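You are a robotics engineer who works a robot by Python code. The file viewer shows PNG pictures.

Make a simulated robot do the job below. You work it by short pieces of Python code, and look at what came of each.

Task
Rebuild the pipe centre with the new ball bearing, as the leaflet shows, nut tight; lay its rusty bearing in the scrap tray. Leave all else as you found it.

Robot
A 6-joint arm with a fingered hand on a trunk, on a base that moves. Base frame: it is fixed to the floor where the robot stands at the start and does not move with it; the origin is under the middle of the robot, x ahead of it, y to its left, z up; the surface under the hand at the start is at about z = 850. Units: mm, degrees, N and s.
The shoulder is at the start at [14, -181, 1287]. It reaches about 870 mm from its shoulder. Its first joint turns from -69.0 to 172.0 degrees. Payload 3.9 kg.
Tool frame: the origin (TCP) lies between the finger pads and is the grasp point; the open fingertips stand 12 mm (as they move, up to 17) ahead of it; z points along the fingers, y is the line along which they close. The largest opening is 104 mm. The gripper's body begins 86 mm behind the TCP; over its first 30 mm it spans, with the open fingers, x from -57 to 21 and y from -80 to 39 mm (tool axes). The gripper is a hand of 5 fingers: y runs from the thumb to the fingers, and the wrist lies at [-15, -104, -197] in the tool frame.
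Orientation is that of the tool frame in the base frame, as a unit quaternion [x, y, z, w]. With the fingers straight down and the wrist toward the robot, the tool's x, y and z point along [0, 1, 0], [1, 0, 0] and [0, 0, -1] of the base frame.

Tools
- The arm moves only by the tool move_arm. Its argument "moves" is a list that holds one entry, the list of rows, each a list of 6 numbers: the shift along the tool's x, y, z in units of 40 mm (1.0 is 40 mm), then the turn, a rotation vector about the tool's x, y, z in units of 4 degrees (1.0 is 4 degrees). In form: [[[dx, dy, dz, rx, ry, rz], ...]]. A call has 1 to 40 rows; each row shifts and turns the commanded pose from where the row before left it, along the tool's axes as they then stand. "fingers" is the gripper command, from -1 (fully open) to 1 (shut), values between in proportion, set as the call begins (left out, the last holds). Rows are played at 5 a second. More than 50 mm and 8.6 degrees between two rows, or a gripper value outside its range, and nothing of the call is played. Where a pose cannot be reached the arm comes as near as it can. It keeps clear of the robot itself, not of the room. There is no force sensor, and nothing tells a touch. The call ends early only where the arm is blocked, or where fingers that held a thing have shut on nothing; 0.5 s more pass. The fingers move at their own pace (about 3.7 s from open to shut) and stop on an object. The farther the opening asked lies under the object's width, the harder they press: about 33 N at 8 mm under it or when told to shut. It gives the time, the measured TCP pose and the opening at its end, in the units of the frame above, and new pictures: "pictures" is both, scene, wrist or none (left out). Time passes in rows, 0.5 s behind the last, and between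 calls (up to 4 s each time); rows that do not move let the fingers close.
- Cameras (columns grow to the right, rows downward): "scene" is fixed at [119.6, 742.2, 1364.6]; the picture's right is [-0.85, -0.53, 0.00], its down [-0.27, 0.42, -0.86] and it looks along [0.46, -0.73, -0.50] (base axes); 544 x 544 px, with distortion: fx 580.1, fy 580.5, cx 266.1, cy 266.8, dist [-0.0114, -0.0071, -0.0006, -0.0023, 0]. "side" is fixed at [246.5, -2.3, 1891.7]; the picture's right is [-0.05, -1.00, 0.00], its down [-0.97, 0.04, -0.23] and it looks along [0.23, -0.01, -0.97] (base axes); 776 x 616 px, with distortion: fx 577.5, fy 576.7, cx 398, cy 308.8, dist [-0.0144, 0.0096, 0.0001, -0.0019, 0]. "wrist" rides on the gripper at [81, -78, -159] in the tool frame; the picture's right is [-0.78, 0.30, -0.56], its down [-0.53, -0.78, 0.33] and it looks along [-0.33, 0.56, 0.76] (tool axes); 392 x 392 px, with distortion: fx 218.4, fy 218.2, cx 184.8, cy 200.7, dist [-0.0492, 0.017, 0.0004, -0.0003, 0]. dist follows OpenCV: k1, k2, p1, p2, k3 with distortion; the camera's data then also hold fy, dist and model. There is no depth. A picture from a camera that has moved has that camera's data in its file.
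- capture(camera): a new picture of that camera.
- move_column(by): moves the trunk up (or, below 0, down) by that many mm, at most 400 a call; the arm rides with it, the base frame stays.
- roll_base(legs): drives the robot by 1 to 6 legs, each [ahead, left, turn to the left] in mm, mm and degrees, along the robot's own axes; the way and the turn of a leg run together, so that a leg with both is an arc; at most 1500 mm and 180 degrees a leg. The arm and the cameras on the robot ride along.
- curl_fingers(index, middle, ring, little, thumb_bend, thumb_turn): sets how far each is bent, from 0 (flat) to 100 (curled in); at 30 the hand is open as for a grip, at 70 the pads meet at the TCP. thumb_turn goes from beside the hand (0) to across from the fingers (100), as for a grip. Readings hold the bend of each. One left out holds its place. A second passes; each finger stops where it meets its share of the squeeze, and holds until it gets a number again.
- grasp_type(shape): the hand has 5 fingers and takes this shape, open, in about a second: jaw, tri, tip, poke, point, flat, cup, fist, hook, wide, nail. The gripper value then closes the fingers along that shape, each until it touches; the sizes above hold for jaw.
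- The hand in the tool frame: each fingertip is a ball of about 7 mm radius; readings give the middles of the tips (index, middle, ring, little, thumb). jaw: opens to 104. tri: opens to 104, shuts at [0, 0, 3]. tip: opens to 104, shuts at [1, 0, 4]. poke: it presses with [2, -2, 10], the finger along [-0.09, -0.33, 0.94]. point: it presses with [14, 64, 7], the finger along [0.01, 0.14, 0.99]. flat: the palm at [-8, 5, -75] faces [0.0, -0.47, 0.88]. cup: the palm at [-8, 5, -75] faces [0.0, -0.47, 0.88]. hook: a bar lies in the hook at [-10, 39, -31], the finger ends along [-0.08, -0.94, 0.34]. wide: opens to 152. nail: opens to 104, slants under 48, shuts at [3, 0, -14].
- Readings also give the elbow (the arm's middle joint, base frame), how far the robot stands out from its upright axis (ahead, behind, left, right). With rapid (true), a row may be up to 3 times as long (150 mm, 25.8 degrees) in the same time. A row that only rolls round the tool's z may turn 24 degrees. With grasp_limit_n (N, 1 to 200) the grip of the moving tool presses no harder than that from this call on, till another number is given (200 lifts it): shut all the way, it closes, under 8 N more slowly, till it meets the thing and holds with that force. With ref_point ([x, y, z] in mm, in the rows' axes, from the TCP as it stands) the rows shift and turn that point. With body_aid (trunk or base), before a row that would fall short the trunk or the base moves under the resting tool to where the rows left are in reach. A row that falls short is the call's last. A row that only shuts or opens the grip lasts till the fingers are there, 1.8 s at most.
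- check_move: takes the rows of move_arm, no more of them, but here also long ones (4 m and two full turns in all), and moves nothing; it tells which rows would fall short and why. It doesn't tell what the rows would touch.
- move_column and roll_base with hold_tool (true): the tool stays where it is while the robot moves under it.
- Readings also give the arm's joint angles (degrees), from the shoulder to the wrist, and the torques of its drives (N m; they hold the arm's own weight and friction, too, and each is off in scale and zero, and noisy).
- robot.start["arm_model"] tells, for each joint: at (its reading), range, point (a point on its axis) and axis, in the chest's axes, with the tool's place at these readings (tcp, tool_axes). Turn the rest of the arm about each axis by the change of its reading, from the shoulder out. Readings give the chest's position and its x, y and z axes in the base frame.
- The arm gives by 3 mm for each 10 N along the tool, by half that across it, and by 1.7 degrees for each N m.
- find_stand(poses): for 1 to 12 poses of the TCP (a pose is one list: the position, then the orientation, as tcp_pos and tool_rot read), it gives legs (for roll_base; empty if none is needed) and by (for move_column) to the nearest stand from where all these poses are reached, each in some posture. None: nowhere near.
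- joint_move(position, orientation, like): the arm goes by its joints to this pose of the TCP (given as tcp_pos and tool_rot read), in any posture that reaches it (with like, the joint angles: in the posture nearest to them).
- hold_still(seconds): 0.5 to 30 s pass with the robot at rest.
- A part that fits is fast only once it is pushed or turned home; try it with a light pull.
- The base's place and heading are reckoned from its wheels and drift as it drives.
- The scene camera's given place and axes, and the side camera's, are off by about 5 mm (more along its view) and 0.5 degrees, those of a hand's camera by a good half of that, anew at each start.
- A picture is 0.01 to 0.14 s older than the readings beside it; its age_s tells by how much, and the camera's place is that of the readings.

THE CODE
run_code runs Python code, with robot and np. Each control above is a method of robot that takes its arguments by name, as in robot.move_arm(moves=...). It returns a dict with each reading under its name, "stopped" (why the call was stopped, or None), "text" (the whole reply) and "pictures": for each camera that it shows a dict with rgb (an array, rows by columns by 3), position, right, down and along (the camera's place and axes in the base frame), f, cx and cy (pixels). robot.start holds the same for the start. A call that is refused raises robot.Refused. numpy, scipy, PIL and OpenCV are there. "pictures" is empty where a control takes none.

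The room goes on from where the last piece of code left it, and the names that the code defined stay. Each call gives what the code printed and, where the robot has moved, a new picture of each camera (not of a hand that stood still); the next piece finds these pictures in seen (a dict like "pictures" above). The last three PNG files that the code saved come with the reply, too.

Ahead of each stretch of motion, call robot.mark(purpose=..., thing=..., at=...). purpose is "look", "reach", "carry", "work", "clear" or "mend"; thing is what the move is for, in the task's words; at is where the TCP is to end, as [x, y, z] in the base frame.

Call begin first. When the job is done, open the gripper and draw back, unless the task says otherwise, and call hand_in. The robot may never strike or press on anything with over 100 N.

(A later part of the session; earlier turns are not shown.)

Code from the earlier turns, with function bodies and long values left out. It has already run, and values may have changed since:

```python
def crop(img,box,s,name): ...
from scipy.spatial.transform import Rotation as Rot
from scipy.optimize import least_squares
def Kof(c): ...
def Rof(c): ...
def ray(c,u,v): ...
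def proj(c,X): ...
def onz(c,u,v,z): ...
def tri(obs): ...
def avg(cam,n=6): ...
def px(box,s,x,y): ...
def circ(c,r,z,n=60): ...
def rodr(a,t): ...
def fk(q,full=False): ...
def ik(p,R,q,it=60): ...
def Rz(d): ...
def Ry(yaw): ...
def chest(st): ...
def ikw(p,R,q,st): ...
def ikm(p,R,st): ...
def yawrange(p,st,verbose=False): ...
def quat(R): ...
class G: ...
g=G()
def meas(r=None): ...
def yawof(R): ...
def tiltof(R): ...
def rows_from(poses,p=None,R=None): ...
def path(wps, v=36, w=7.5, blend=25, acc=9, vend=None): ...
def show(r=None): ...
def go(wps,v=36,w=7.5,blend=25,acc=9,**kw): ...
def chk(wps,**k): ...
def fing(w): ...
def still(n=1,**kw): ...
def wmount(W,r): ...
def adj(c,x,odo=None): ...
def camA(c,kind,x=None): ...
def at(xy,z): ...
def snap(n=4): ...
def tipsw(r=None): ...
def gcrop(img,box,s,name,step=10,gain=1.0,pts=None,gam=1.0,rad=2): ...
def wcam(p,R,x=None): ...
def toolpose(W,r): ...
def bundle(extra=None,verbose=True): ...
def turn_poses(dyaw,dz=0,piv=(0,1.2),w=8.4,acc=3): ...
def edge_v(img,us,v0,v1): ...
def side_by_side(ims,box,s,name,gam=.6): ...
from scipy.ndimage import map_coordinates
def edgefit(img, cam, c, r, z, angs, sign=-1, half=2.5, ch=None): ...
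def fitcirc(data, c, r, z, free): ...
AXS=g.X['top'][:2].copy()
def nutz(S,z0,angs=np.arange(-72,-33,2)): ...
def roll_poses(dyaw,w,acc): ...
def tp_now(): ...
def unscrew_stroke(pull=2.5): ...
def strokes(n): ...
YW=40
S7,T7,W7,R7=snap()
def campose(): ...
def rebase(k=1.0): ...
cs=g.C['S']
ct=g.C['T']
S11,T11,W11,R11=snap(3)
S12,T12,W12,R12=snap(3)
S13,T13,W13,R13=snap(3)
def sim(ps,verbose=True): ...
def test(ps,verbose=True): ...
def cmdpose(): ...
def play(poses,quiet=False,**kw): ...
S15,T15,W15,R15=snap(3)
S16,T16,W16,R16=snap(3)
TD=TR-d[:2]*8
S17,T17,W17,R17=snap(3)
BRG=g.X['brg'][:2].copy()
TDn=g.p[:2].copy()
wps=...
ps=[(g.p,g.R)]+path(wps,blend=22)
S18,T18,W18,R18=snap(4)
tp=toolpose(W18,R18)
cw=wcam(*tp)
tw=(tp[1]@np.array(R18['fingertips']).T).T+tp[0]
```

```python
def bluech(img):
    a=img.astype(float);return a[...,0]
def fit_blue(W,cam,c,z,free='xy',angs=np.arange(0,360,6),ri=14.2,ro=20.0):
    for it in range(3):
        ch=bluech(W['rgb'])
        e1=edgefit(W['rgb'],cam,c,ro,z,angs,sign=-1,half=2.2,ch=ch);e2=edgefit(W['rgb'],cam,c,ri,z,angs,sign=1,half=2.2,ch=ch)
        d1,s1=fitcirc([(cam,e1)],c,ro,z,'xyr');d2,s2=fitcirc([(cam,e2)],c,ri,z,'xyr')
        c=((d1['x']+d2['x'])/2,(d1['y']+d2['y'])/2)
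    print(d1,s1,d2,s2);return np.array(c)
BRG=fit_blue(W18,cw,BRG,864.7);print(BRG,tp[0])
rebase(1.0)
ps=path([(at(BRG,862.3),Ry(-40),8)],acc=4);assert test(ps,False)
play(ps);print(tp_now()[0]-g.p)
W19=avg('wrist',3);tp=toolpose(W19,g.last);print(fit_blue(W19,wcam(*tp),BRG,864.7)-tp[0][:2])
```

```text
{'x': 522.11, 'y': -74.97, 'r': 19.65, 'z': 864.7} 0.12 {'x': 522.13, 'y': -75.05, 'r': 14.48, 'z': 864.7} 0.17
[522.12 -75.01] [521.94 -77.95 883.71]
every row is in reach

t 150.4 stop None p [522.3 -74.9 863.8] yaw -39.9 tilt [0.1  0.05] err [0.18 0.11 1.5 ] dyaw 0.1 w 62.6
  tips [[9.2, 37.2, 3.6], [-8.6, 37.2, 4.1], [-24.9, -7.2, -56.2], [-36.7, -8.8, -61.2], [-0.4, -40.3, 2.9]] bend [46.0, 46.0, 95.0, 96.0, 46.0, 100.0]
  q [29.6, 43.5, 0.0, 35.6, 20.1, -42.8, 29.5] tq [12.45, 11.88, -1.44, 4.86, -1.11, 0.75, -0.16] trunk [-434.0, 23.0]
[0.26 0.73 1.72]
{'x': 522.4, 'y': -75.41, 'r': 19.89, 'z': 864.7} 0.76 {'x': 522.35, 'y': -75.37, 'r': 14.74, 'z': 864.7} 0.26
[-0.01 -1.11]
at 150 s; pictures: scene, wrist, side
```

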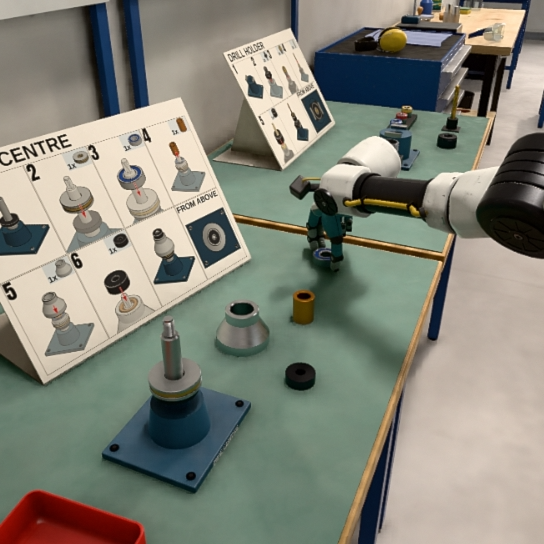

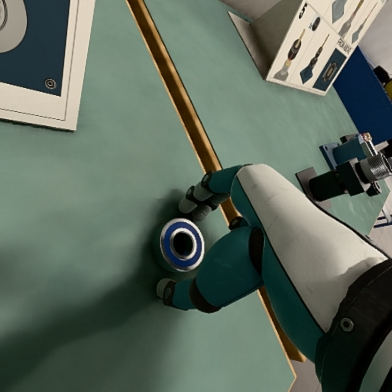

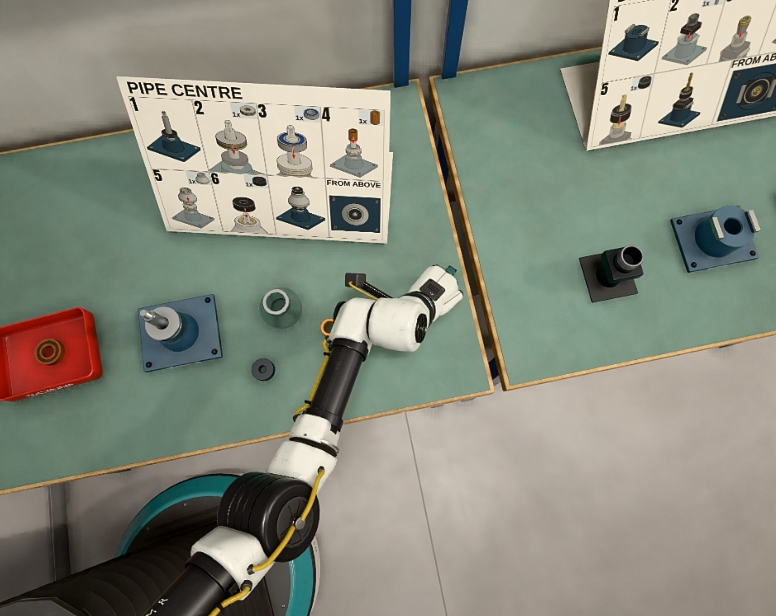

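```python
p1=g.p+[0,-.3,-1.0]
play([(p1,g.R)]*5,fingers=1.0,grasp_limit_n=22)
assert 30<g.last['grip_width']<46
robot.mark(purpose='carry',thing='new ball bearing',at=[478,378,949])
g.p=g.p+[.5,1.8,0]   # the arm settles about 2 mm further left at the spindle
b=g.p[:2].copy()
wps=[(at(b,885),Ry(-40),9),(at(b+[-8,45],955),Ry(-35)),(at([487,290],1045),Ry(15)),(at(AXS,1045),Ry(YW)),(at(AXS,1034),Ry(YW),8)]
ps=path(wps,v=32,blend=14,acc=7);assert test(ps,False)
play(ps);print(tp_now()[0]-g.p)
S20,T20,W20,R20=snap(4);tp=toolpose(W20,R20);cw=wcam(*tp)
gcrop(W20['rgb'],(50,170,230,350),6,'a.png',gam=.7,pts=[proj(cw,[g.X[k] for k in('top','FL','BL','FR','BR')]),proj(cw,circ(AXS,23.3,tp[0][2]+2)),proj(cw,circ(AXS,14.6,tp[0][2]+2))],rad=1)
gcrop(S20['rgb'],(120,260,215,355),11,'b.png',gam=.7,pts=[proj(cs,circ(AXS,23.3,tp[0][2]+2)),proj(cs,circ(AXS,23.3,tp[0][2]-12))],rad=1)
```

```text
t 151.9 stop None p [521.9 -74.9 862.2] yaw -39.9 tilt [0. 0.] err [-0.22  0.41  0.9 ] dyaw 0.1 w 40.0
  tips [[8.9, 25.4, 4.3], [-9.3, 25.2, 3.6], [-25.9, -7.3, -59.7], [-35.5, -7.7, -64.5], [-0.1, -28.1, 3.2]] bend [55.0, 56.0, 97.0, 98.0, 55.0, 100.0]
  q [30.1, 43.4, 0.0, 34.7, 20.0, -42.3, 29.1] tq [11.96, 11.73, -1.53, 5.49, -1.17, 0.69, -0.07] trunk [-434.0, 23.0]
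every row is in reach

t 158.0 stop None p [ 478.7  378.6 1032.7] yaw 40.0 tilt [-0.36  0.04] err [ 0.8   0.28 -1.3 ] dyaw 0.0 w 36.4
  tips [[8.9, 25.4, 4.3], [-9.0, 25.6, 3.7], [-25.0, -5.0, -66.2], [-37.0, -5.0, -70.7], [-0.1, -28.1, 3.2]] bend [55.0, 56.0, 100.0, 100.0, 55.0, 100.0]
  q [22.0, 21.2, 0.0, 111.9, 35.5, -96.0, -10.6] tq [13.44, 3.64, -1.42, 5.7, -0.59, 0.91, -0.13] trunk [-434.0, 23.0]
[ 0.5  -0.01 -0.92]
at 158 s; pictures: scene, wrist, side, a.png, b.png
```

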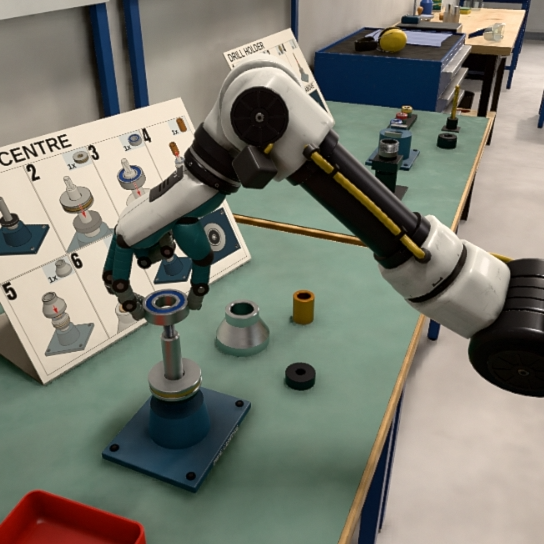

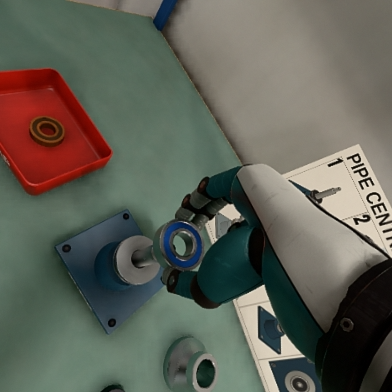

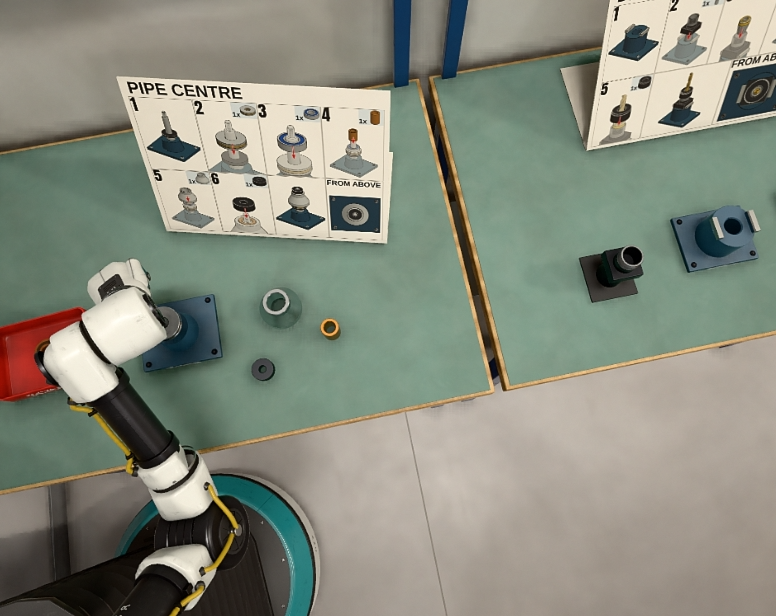

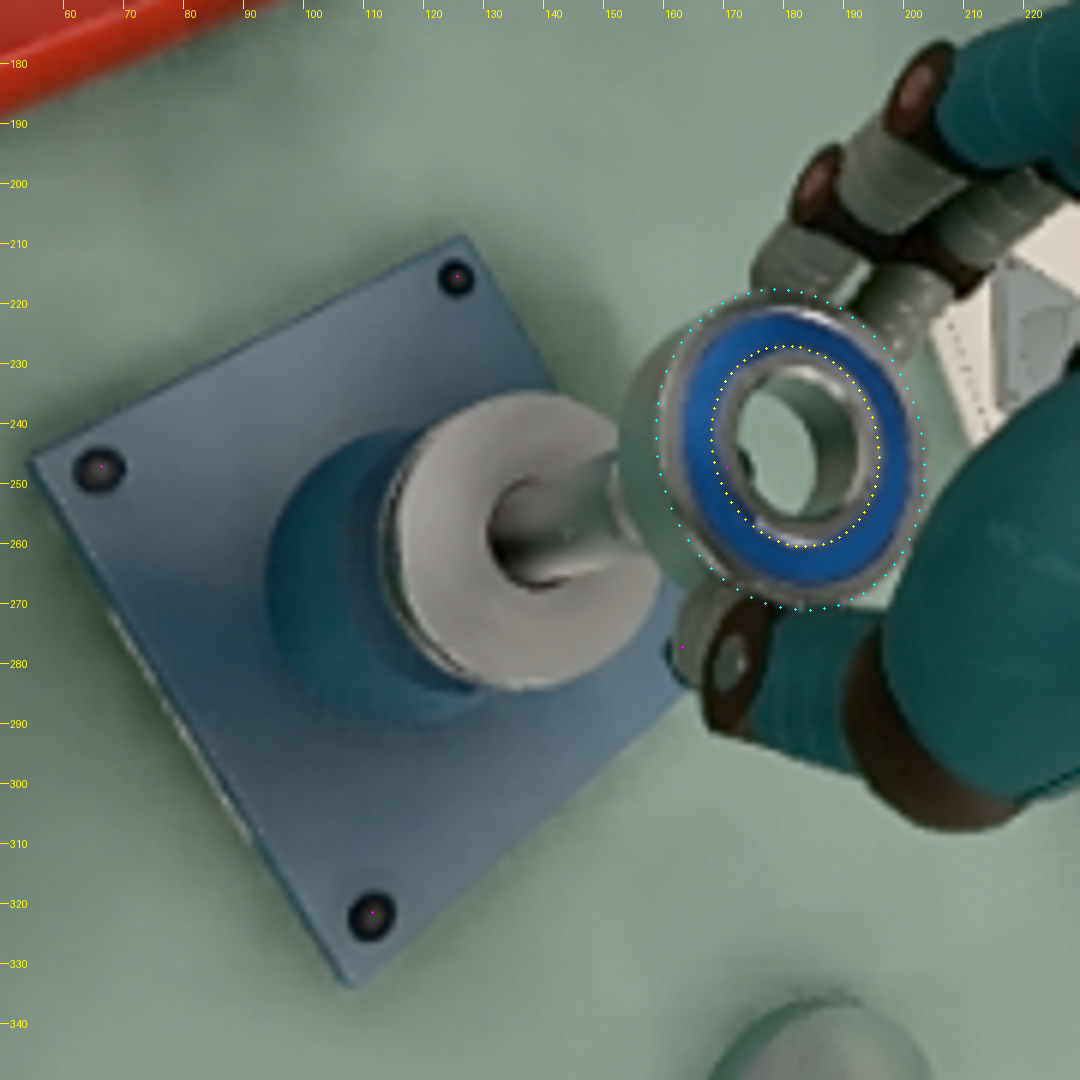

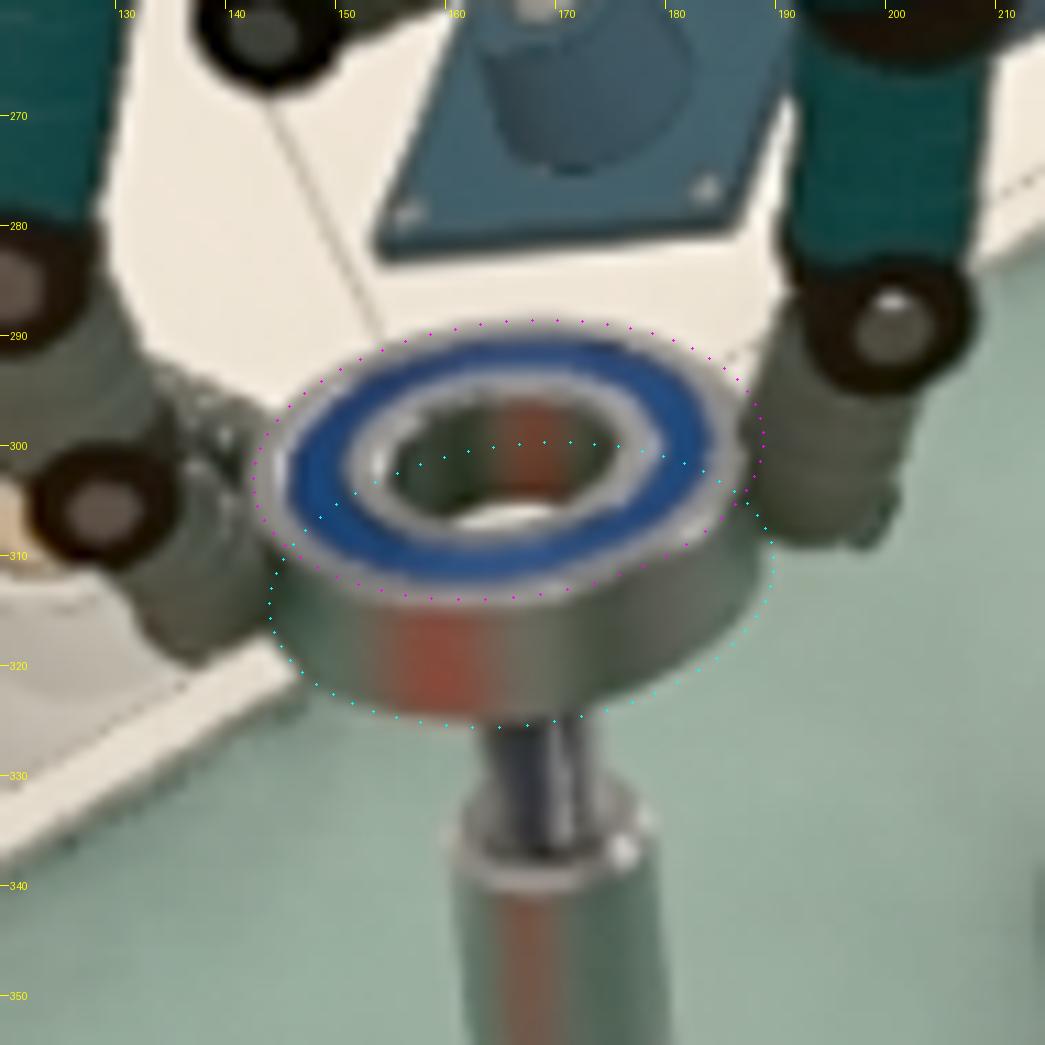

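```python
def screw_px(img,cam,X):
    a=np.arange(0,360,15);c=X[:2].copy()
    for it in range(2):
        e=edgefit(img,cam,c,5.0,X[2]-1.0,a,sign=-1,half=1.8);d,s=fitcirc([(cam,e)],c,5.0,X[2]-1.0,'xyr');c=np.array([d['x'],d['y']])
    return proj(cam,at(c,X[2]))[0],d['r'],s
def refine(W,r,names=('FL','BL','FR'),bias=None):
    p,R=toolpose(W,r);cam=wcam(p,R);U=[]
    for k in names:
        u,rr,s=screw_px(W['rgb'],cam,g.X[k]);U.append(u-(g.sb[k] if bias else 0))
    U=np.array(U);XX=np.array([g.X[k] for k in names]);g.sres=U-proj(cam,XX)
    f=lambda x:np.r_[((proj(wcam(p+x[:3],Rot.from_rotvec(np.radians(x[3:])).as_matrix()@R),XX)-U)/.15).ravel(),x[:3]/.6,x[3:]/.1]
    x=least_squares(f,np.zeros(6)).x;return p+x[:3],Rot.from_rotvec(np.radians(x[3:])).as_matrix()@R
for W,r in((W7,R7),(W11,R11),(W12,R12),(W15,R15),(W16,R16),(W20,R20)):
    t=refine(W,r);print(t[0]-toolpose(W,r)[0],g.sres.ravel())
def blue(img):
    a=img.astype(float);return np.clip(128+(a[...,0]-a[...,2])*.5+.5*(a[...,0]-128),1,255)
def fit_brg(S,W,r,dz=2.0):
    tp=refine(W,r);cw=wcam(*tp);out=[]
    for rad,sg in((19.6,-1),(14.5,1)):
        c=tp[0][:2].copy();z=tp[0][2]+dz
        for it in range(3):
            D=[(cam,edgefit(im['rgb'],cam,c,rad,z,np.arange(0,360,6),sign=sg,half=1.8,ch=im['rgb'][...,0].astype(float)+100)) for cam,im in((cs,S),(cw,W))]
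            d,s=fitcirc(D,c,rad,z,'xyzr');c=(d['x'],d['y']);z=d['z']
        print(d,s);out.append([c[0],c[1],z])
    o=np.mean(out,0);print('tcp',tp[0],'in tool',tp[1].T@(o-tp[0]),'off axis',o[:2]-AXS);return o
o=fit_brg(S20,W20,R20)
```

```text
[-0.03  0.28 -0.73] [ 0.23  0.06  0.32 -0.05  0.32  0.42]
[-0.55  0.03 -0.21] [ 0.58 -0.07  0.38 -0.22  0.64 -0.28]
[-0.37  0.14 -0.74] [ 0.39 -0.04  0.51 -0.25  0.65  0.03]
[-0.03  0.51 -0.43] [0.34 0.36 0.27 0.21 0.37 0.63]
[ 0.29  0.26 -0.36] [-0.22  0.32 -0.05  0.14  0.06  0.51]
[ 0.37  0.59 -0.62] [-0.2   0.64  0.02  0.29  0.17  0.87]
{'x': 478.6, 'y': 378.48, 'r': 19.87, 'z': 1034.88} 0.45
{'x': 478.13, 'y': 378.82, 'r': 14.38, 'z': 1035.56} 0.39
tcp [ 478.77  378.89 1032.46] in tool [ 0.09 -0.48 -2.76] off axis [0.47 0.33]
at 158 s; pictures: none, as the robot has not moved
```

```python
tpr=refine(W20,R20)
g.p[2]=tpr[0][2];XY=g.p[:2]-(o[:2]-AXS)
ps=path([(at(XY,1026),Ry(YW),7),(at(XY,1010),Ry(YW),7),(at(XY,998),Ry(YW),3)],blend=2,acc=3)
play(ps);print(tp_now()[0]-g.p)
S21,T21,W21,R21=snap(3);o=fit_brg(S21,W21,R21,2.7)
gcrop(S21['rgb'],(120,290,215,385),10,'b.png',gam=.7,pts=[proj(cs,circ(AXS,23.3,o[2])),proj(cs,circ(AXS,23.3,o[2]-14))],rad=1)
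```

```text
t 160.1 stop None p [ 477.1  378.7 1001. ] yaw 40.0 tilt [-0.3  -0.11] err [-0.33  0.72  3.  ] dyaw 0.0 w 36.2
  tips [[8.9, 25.4, 4.3], [-8.6, 24.9, 4.3], [-25.0, -5.0, -66.2], [-37.0, -5.0, -70.7], [-1.3, -29.9, 3.1]] bend [56.0, 56.0, 100.0, 100.0, 56.0, 100.0]
  q [19.2, 19.8, 0.0, 109.7, 33.5, -91.8, -13.1] tq [12.06, 2.46, -1.38, 5.71, -0.15, 0.75, -0.03] trunk [-434.0, 23.0]
[0.77 1.24 3.59]
{'x': 477.81, 'y': 379.35, 'r': 20.06, 'z': 1004.17} 0.6
{'x': 477.44, 'y': 379.55, 'r': 14.53, 'z': 1004.44} 0.53
tcp [ 478.21  379.92 1001.22] in tool [ 0.03 -0.77 -3.08] off axis [-0.27  1.13]
at 160 s; pictures: scene, wrist, side, b.png
```

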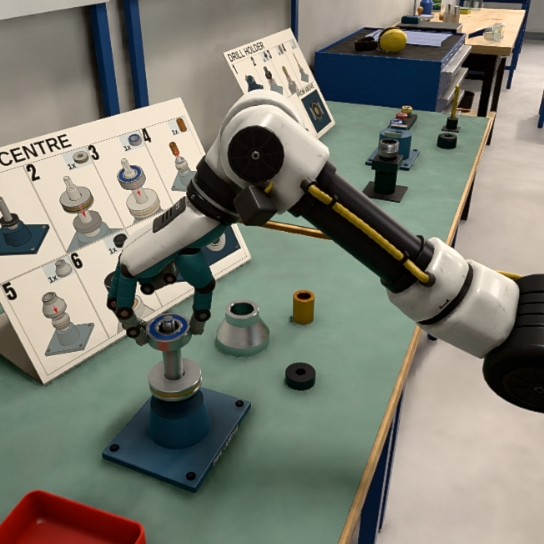

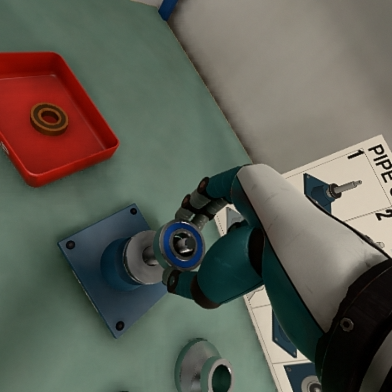

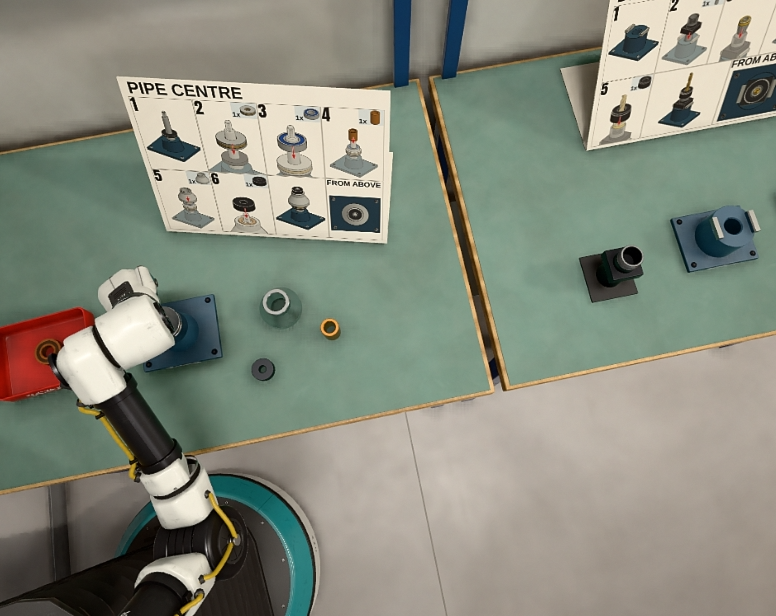

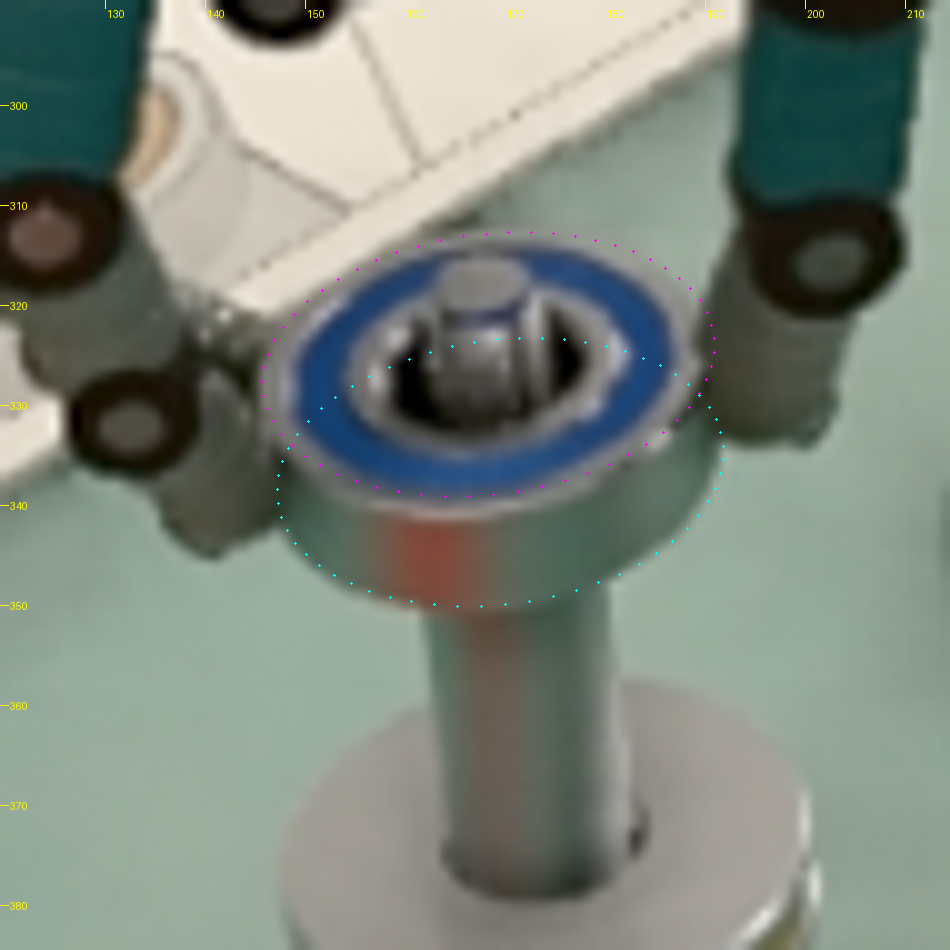

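```python
def ring3(x,r,h,angs):
    # x: centre(3), slope of the axis in x,y (deg); ring of radius r at h along the axis
    n=np.array([np.tan(np.radians(x[3])),np.tan(np.radians(x[4])),1]);n/=np.linalg.norm(n);e1=np.cross([0,1,0],n);e1/=np.linalg.norm(e1);e2=np.cross(n,e1)
    a=np.radians(angs);return x[:3]+h*n+r*(np.outer(np.cos(a),e1)+np.outer(np.sin(a),e2))
def edges3(ch,cam,x,r,h,angs,sign,half):
    angs=np.array(angs,float);p=proj(cam,ring3(x,r,h,angs));t=proj(cam,ring3(x,r,h,angs+.5))-p;n=np.c_[t[:,1],-t[:,0]];n/=np.linalg.norm(n,axis=1)[:,None]
    pc=proj(cam,ring3(x,0,h,[0]))[0];n*=np.sign(((p-pc)*n).sum(1))[:,None];s=np.arange(-half,half+.01,.1);out=[];st=[]
    for pi,ni in zip(p,n):
        q=pi+np.outer(s,ni);d=np.gradient(map_coordinates(ch,[q[:,1],q[:,0]],order=3,prefilter=True));d=np.abs(d) if sign==0 else -sign*d
        k=np.argmax(d);w=np.maximum(d-.5*d[k],0)*(np.abs(s-s[k])<1.2);out.append(pi+ni*(w@s)/(w.sum()+1e-12));st.append(d[k]*10 if 1<k<len(s)-2 else 0)
    st=np.array(st);return np.array(out)[st>max(3,.35*np.median(st))]
def fit3(specs,x0,radii,its=3,half=2.0,tiltprior=20,rprior=.5):
    # specs: (channel,cam,ring index,h,angs,sign)
    x=np.r_[x0,radii].astype(float);A=np.arange(0,360,1.5)
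    for it in range(its):
        D=[edges3(ch,cam,x[:5],x[5+i],h,a,sg,half if it<its-1 else half*.8) for ch,cam,i,h,a,sg in specs]
        def res(y):
            o=[]
            for (ch,cam,i,h,a,sg),pts in zip(specs,D):
                if len(pts)==0:continue
                E=proj(cam,ring3(y[:5],y[5+i],h,A));Tn=np.roll(E,-1,0)-np.roll(E,1,0);Nn=np.c_[Tn[:,1],-Tn[:,0]];Nn/=np.linalg.norm(Nn,axis=1)[:,None]
                k=np.argmin(((pts[:,None]-E[None])**2).sum(2),1);o+=list(((pts-E[k])*Nn[k]).sum(1))
            return np.r_[o,y[3:5]/tiltprior,(y[5:]-radii)/rprior*.3]
        s=least_squares(lambda d:res(x+d),np.zeros(len(x)),loss='soft_l1',f_scale=.2,diff_step=None,x_scale=1.0,jac='3-point');x=x+s.x
    g.D=D;return x,np.median(np.abs(s.fun))
def fit_brg(S,W,r,dz=2.8):
    tp=refine(W,r);cw=wcam(*tp);A=np.arange(0,360,6)
    sp=[(im['rgb'][...,0].astype(float),cam,i,0,A,sg) for cam,im in((cs,S),(cw,W)) for i,sg in((0,-1),(1,1))]
    x,e=fit3(sp,np.r_[tp[0]+[0,0,dz],0,0],np.array([19.7,14.5]))
    bot=ring3(x[:5],0,-14,[0])[0];print('fit',x,round(e,2),'tcp',tp[0],'top off',x[:2]-AXS,'bottom off',bot[:2]-AXS,'bottom z',round(bot[2],1));return x
x20=fit_brg(S20,W20,R20);x21=fit_brg(S21,W21,R21)
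side_by_side([W20['rgb'],W21['rgb']],(140,205,215,280),9,'a.png')
```

```text
fit [ 478.33  378.75 1035.27   -0.43    1.83   19.78   14.19] 0.25 tcp [ 478.77  378.89 1032.46] top off [0.43 0.44] bottom off [ 0.53 -0.01] bottom z 1021.3
fit [ 477.59  379.48 1004.25   -2.42    4.6    19.75   14.21] 0.23 tcp [ 478.21  379.92 1001.22] top off [-0.3   1.16] bottom off [0.29 0.04] bottom z 990.3
at 160 s; pictures: a.png
```

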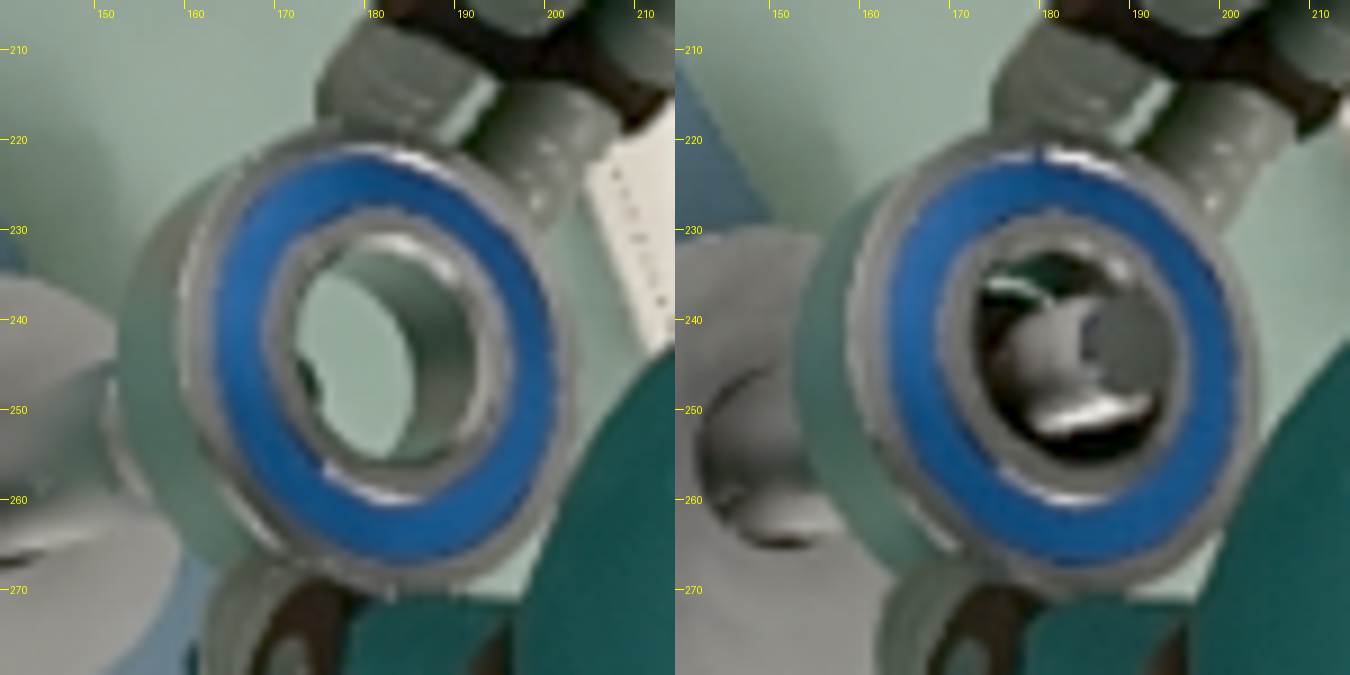

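```python
def tiltR(sx,sy): # rotation that leans the vertical by sx toward +x and sy toward +y (deg)
    return Rot.from_rotvec(np.radians([-sy,sx,0])).as_matrix()
Rn_=tiltR(1.1,-2.0)@g.R;p0=g.p.copy()
ps=[(p0+[.3,-.7,1.0],tiltR(.55,-1.0)@g.R),(p0+[.5,-1.3,1.0],Rn_),(p0+[.5,-1.3,0],Rn_),(p0+[.5,-1.3,-1.5],Rn_),(p0+[.5,-1.3,-3],Rn_)]
play(ps);print(tp_now()[0]-g.p)
S22,T22,W22,R22=snap(3);x22=fit_brg(S22,W22,R22)
gcrop(S22['rgb'],(120,290,215,385),10,'b.png',gam=.7,pts=[proj(cs,circ(AXS,23.3,x22[2])),proj(cs,circ(AXS,23.3,x22[2]-14))],rad=1)
```

```text
t 161.3 stop None p [478.3 377.4 998.3] yaw 39.9 tilt [-1.03  2.12] err [0.37 0.72 3.3 ] dyaw -0.1 w 36.3
  tips [[8.9, 25.4, 4.3], [-8.6, 24.9, 4.3], [-25.0, -5.0, -66.2], [-37.0, -5.0, -70.7], [-1.3, -29.9, 3.1]] bend [56.0, 56.0, 100.0, 100.0, 55.0, 100.0]
  q [18.6, 22.1, 0.0, 109.0, 37.6, -89.8, -11.6] tq [12.65, 5.57, -1.38, 5.43, -0.87, 0.83, -0.2] trunk [-434.0, 23.0]
[ 1.26 -0.24  3.33]
fit [ 478.37  377.45 1001.1     0.46   -0.54   19.84   14.26] 0.24 tcp [478.98 377.9  998.28] top off [ 0.47 -0.86] bottom off [ 0.36 -0.73] bottom z 987.1
at 161 s; pictures: scene, wrist, side, b.png
```

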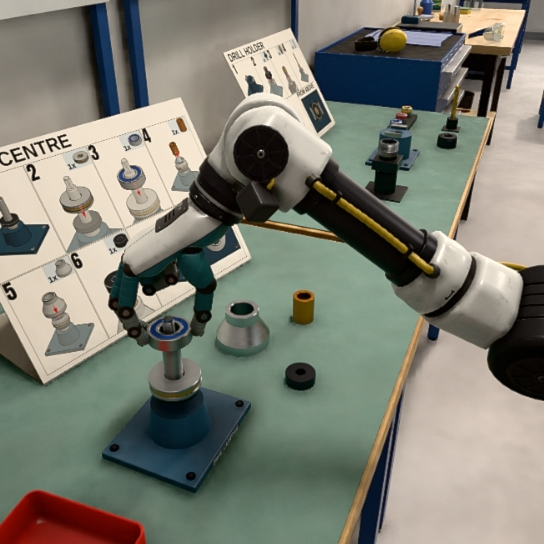

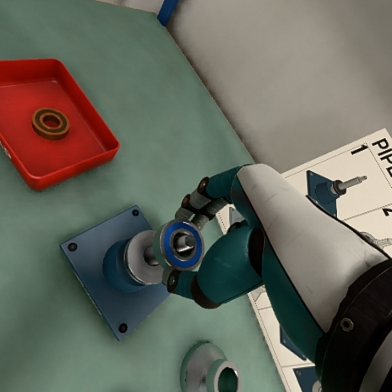

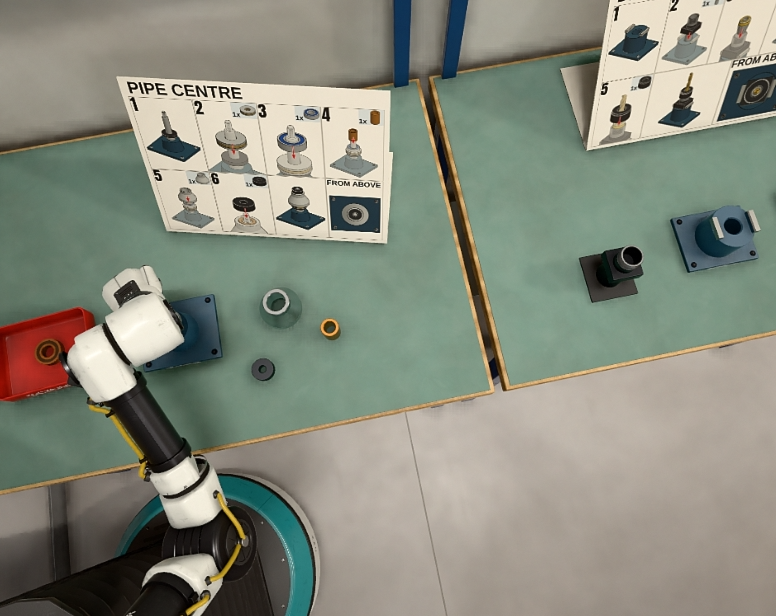

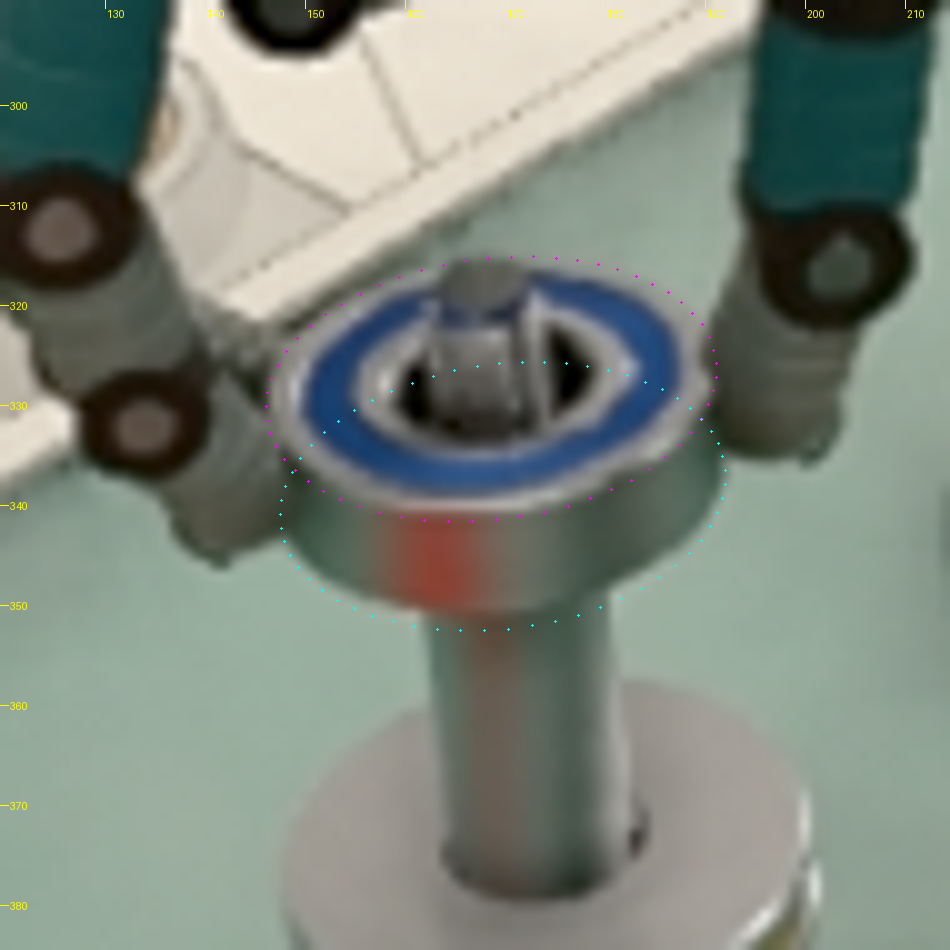

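```python
p0=g.p.copy();za=tp_now()[0][2]
play(path([(p0+[-.2,.4,-3],g.R,3),(p0+[-.2,.4,-12],g.R,4)],blend=1,acc=2));zb=tp_now()[0][2];print(zb-za)
S23,T23,W23,R23=snap(3);x23=fit_brg(S23,W23,R23)
if za-zb>10:
    dz=x23[2]-952.3
    play(path([(g.p+[0,0,-dz+3],g.R,6)],acc=2));print(tp_now()[0]-g.p)
    S23,T23,W23,R23=snap(3);x23=fit_brg(S23,W23,R23)
gcrop(S23['rgb'],(120,305,225,410),9,'b.png',gam=.7,pts=[proj(cs,circ(AXS,23.3,952))],rad=1)
```

```text
t 162.6 stop None p [478.2 378.8 986.4] yaw 39.9 tilt [-1.03  2.12] err [0.47 1.72 3.4 ] dyaw -0.1 w 36.3
  tips [[8.9, 25.4, 4.3], [-8.6, 24.9, 4.3], [-25.0, -5.0, -66.2], [-37.0, -5.0, -70.7], [-0.5, -29.3, 2.8]] bend [56.0, 56.0, 100.0, 100.0, 55.0, 100.0]
  q [17.8, 21.5, 0.0, 107.8, 36.8, -88.3, -12.7] tq [12.93, 4.69, -1.39, 5.69, -1.03, 1.0, -0.24] trunk [-434.0, 23.0]
-11.510180459798221
fit [478.24 377.79 989.12  -0.17   0.49  19.89  14.37] 0.23 tcp [478.9  378.07 986.44] top off [ 0.34 -0.52] bottom off [ 0.38 -0.64] bottom z 975.1
t 164.9 stop None p [478.6 377.8 951.9] yaw 39.9 tilt [-1.03  2.12] err [0.87 0.72 2.72] dyaw -0.1 w 36.1
  tips [[9.0, 24.8, 4.3], [-8.6, 24.9, 4.3], [-25.0, -5.0, -66.2], [-37.0, -5.0, -70.7], [-1.4, -29.2, 3.0]] bend [56.0, 56.0, 100.0, 100.0, 55.0, 100.0]
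  q [15.7, 19.9, 0.0, 104.5, 35.3, -83.8, -15.7] tq [12.94, 3.93, -1.48, 6.3, -0.54, 1.05, -0.15] trunk [-434.0, 23.0]
[1.58 0.48 2.78]
fit [478.25 378.07 954.88  -0.63   0.87  19.76  14.31] 0.19 tcp [478.9  378.58 952.14] top off [ 0.35 -0.25] bottom off [ 0.5  -0.46] bottom z 940.9
at 165 s; pictures: scene, wrist, side, b.png
```

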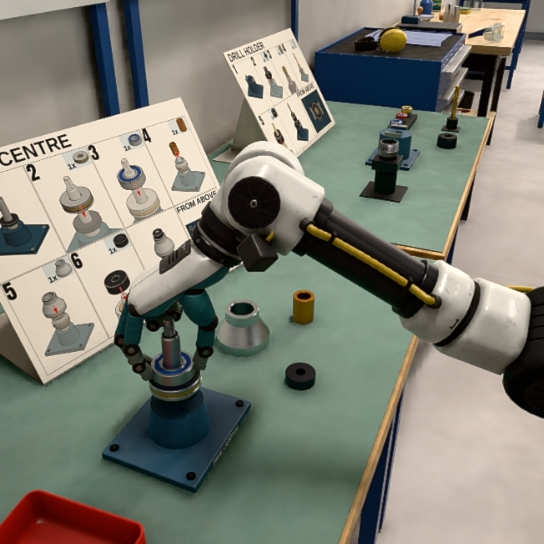

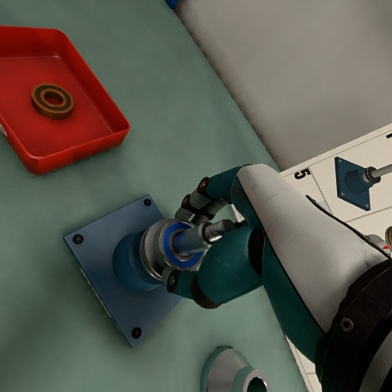

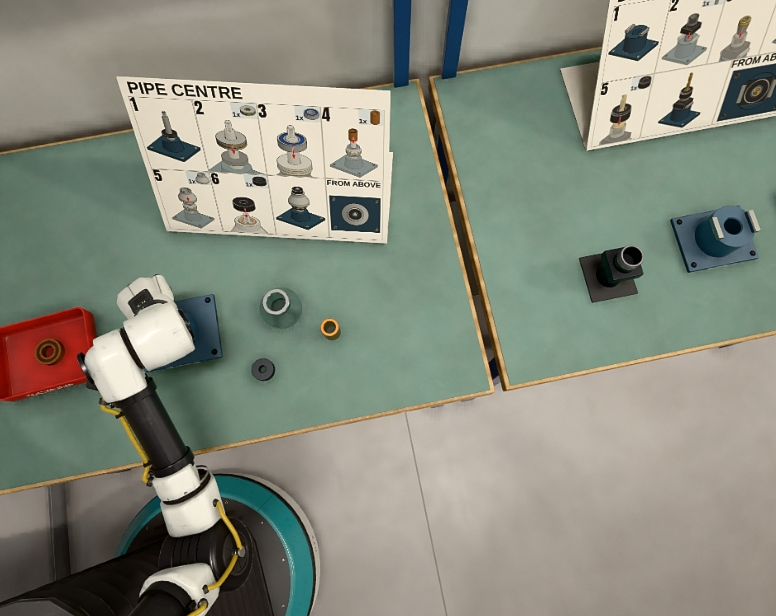

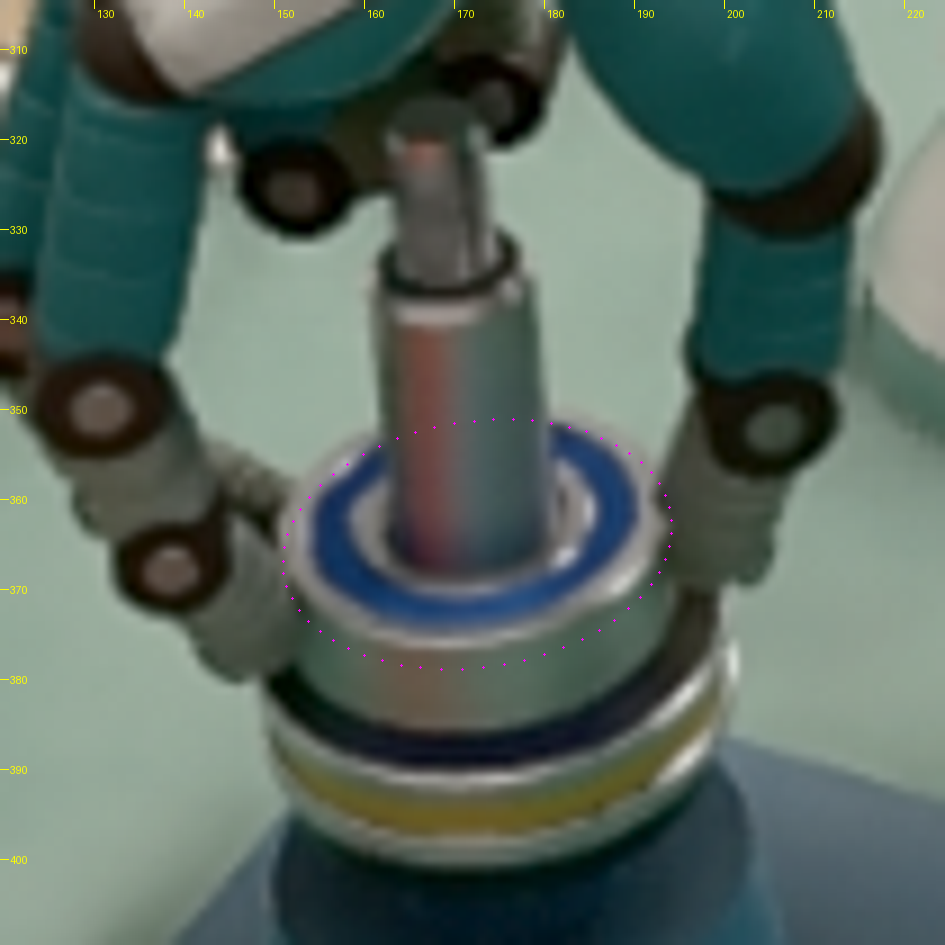

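```python
rebase(1.0);p0=g.p.copy()
robot.mark(purpose='work',thing='new ball bearing (press home)',at=[478,378,948])
play([(p0+[0,0,-2],g.R),(p0+[0,0,-4],g.R),(p0+[0,0,-6],g.R)]);print(tp_now()[0]-g.p)
S24,T24,W24,R24=snap(3);x24=fit_brg(S24,W24,R24)
side_by_side([S15['rgb'],S24['rgb']],(135,335,210,410),9,'a.png')
for nm,c,r,z in(('sleeve',g.slvpose[0][:2],16,893),('cone',g.conepose[0][:2],16.5,906)):
    sg=0
    if nm=='sleeve':
        sp=[(im['rgb'][...,0].astype(float),cam,0,0,np.arange(0,360,10),-1) for cam,im in((cs,S18),(ct,T24))];rr=[10.5]
    else:
        sp=[(im['rgb'].mean(2),cam,0,0,np.arange(0,360,10),-1) for cam,im in((cs,S18),(ct,T24))];rr=[16.5]
    print(nm,c,fit3(sp,np.r_[c,z,0,0],np.array(rr),tiltprior=.01))
```

```text
t 165.5 stop None p [478.7 379.4 950.9] yaw 39.9 tilt [-0.88  2.18] err [-0.61  1.84  4.95] dyaw -0.1 w 36.2
  tips [[9.1, 26.9, 4.0], [-9.1, 24.8, 3.3], [-25.0, -5.0, -66.2], [-37.0, -5.0, -70.7], [-1.4, -29.2, 3.0]] bend [56.0, 56.0, 100.0, 100.0, 55.0, 100.0]
  q [15.4, 19.9, 0.0, 104.3, 35.2, -83.2, -15.9] tq [9.43, 3.66, -1.35, 4.27, -0.65, 0.38, -0.22] trunk [-434.0, 23.0]
[-0.14  1.08  4.88]
fit [478.31 378.28 953.14  -1.14   2.16  19.74  14.31] 0.2 tcp [478.91 378.71 950.15] top off [ 0.41 -0.03] bottom off [ 0.69 -0.56] bottom z 939.2
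sleeve [470.38 100.15] (array([469.4 , 101.61, 892.08,   0.  ,  -0.  ,  10.55]), np.float64(0.29871102108810194))
cone [515.89 194.66] (array([516.23, 193.94, 905.54,   0.  ,  -0.  ,  16.63]), np.float64(0.2536324475860316))
at 166 s; pictures: scene, wrist, side, a.png
```

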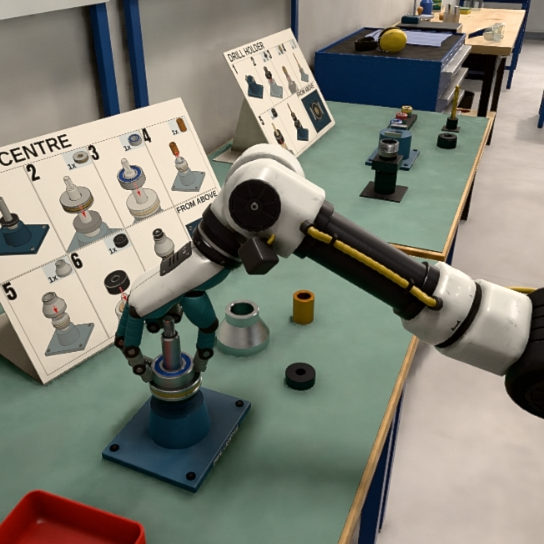

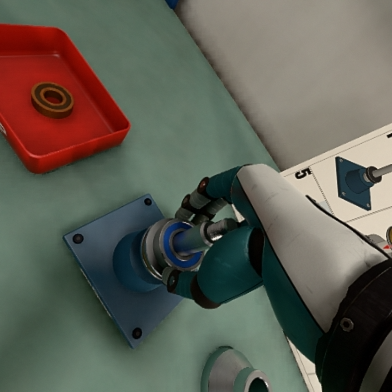

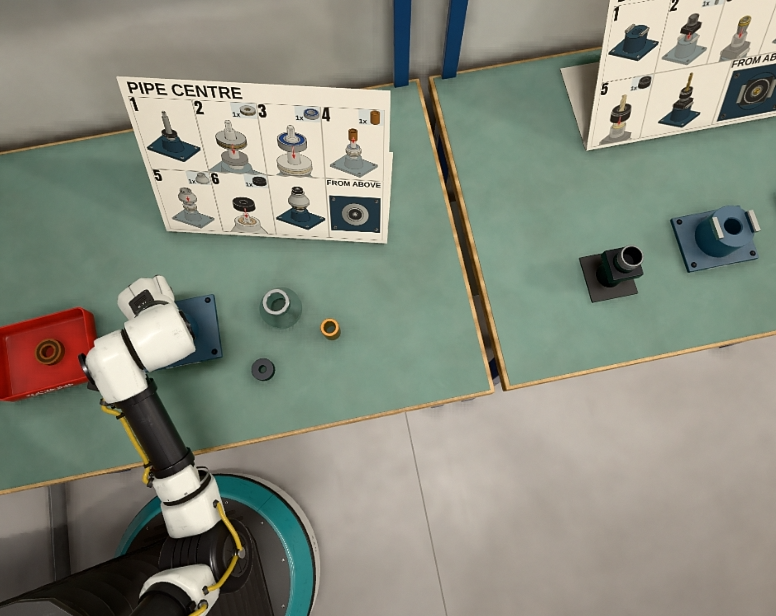

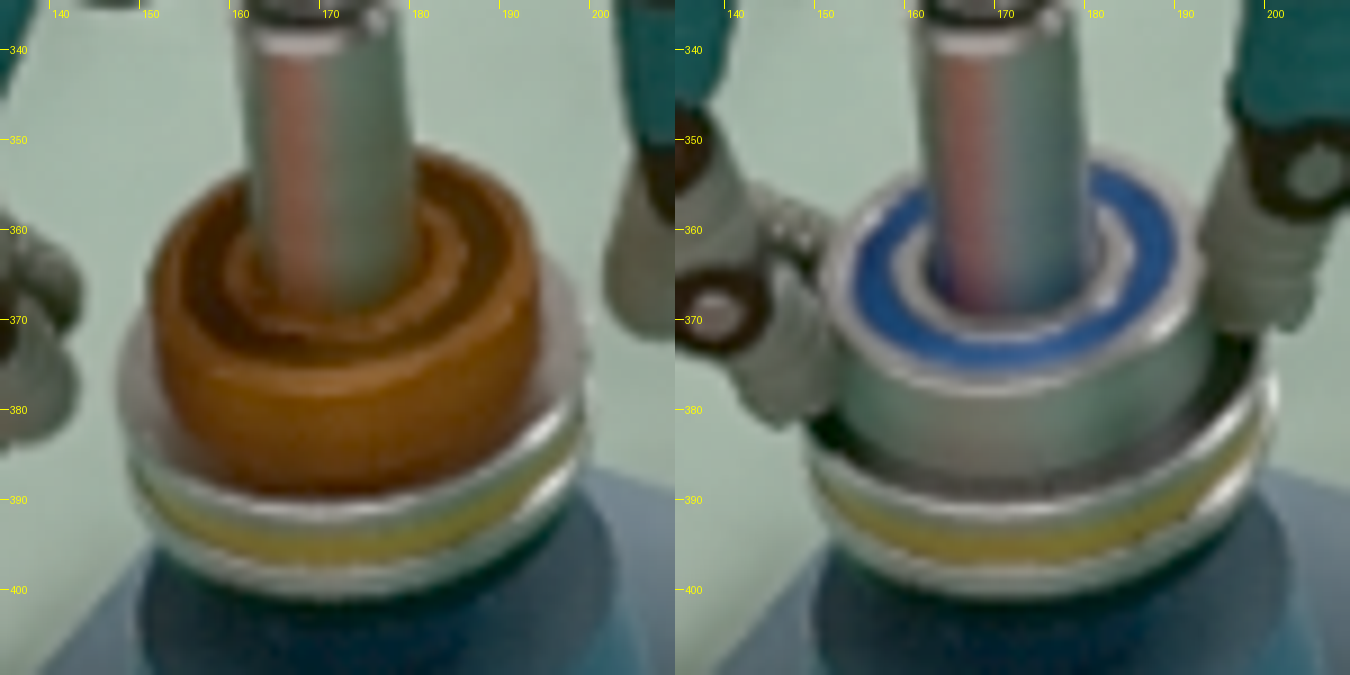

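```python
SLV=np.array([469.7,101.0]);CONE=np.array([516.1,194.2])
robot.mark(purpose='reach',thing='bronze sleeve',at=[470,101,882])
p0,R0=g.p.copy(),g.R
g.p=p0+[0,0,4.5];pre=[(g.p.copy(),R0)]*4
ps=pre+path([(at(AXS,985),Ry(YW),12),(at(AXS,1048),Ry(YW),22),(at([478,240],1040),Ry(10)),(at(SLV,960),Ry(-10)),(at(SLV,912),Ry(-10),20),(at(SLV,882),Ry(-10),10)],blend=16)
g.p,g.R=p0,R0;assert test(ps,False)
play(ps,fingers=fing(58));print(tp_now()[0]-g.p)
S25,T25,W25,R25=snap(3);tp=toolpose(W25,R25);cw=wcam(*tp)
sp=[(W25['rgb'][...,0].astype(float),cw,0,0,np.arange(0,360,10),-1),(S25['rgb'][...,0].astype(float),cs,0,0,np.arange(0,360,10),-1)]
xs,e=fit3(sp,np.r_[SLV,892,0,0],np.array([10.5]),tiltprior=.01);print(xs,e,xs[:3]-tp[0])
gcrop(W25['rgb'],(110,190,230,310),8,'a.png',gam=.7,pts=[proj(cw,circ(tp[0],16,892.5)),proj(cw,circ(tp[0],16,852))],rad=1)
side_by_side([S13['rgb'],S25['rgb']],(135,305,210,410),9,'b.png')
```

```text
every row is in reach

t 171.1 stop None p [468.2 101.6 880.4] yaw -9.9 tilt [0.1  0.24] err [-1.5  0.6 -1.6] dyaw 0.1 w 58.6
  tips [[9.3, 35.7, 3.6], [-9.0, 36.9, 4.0], [-25.1, -7.1, -54.9], [-37.2, -8.6, -62.4], [0.0, -36.9, 2.9]] bend [47.0, 48.0, 95.0, 96.0, 47.0, 100.0]
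  q [-6.9, 48.8, 0.0, 91.5, 28.7, -51.6, 34.2] tq [6.6, 11.59, -1.5, 4.33, -1.24, 0.7, -0.1] trunk [-434.0, 23.0]
[-0.83  0.5  -0.92]
[468.51 102.19 893.05   0.    -0.    10.17] 0.17779005354537886 [-0.36  0.69 11.98]
at 171 s; pictures: scene, wrist, side, a.png, b.png
```

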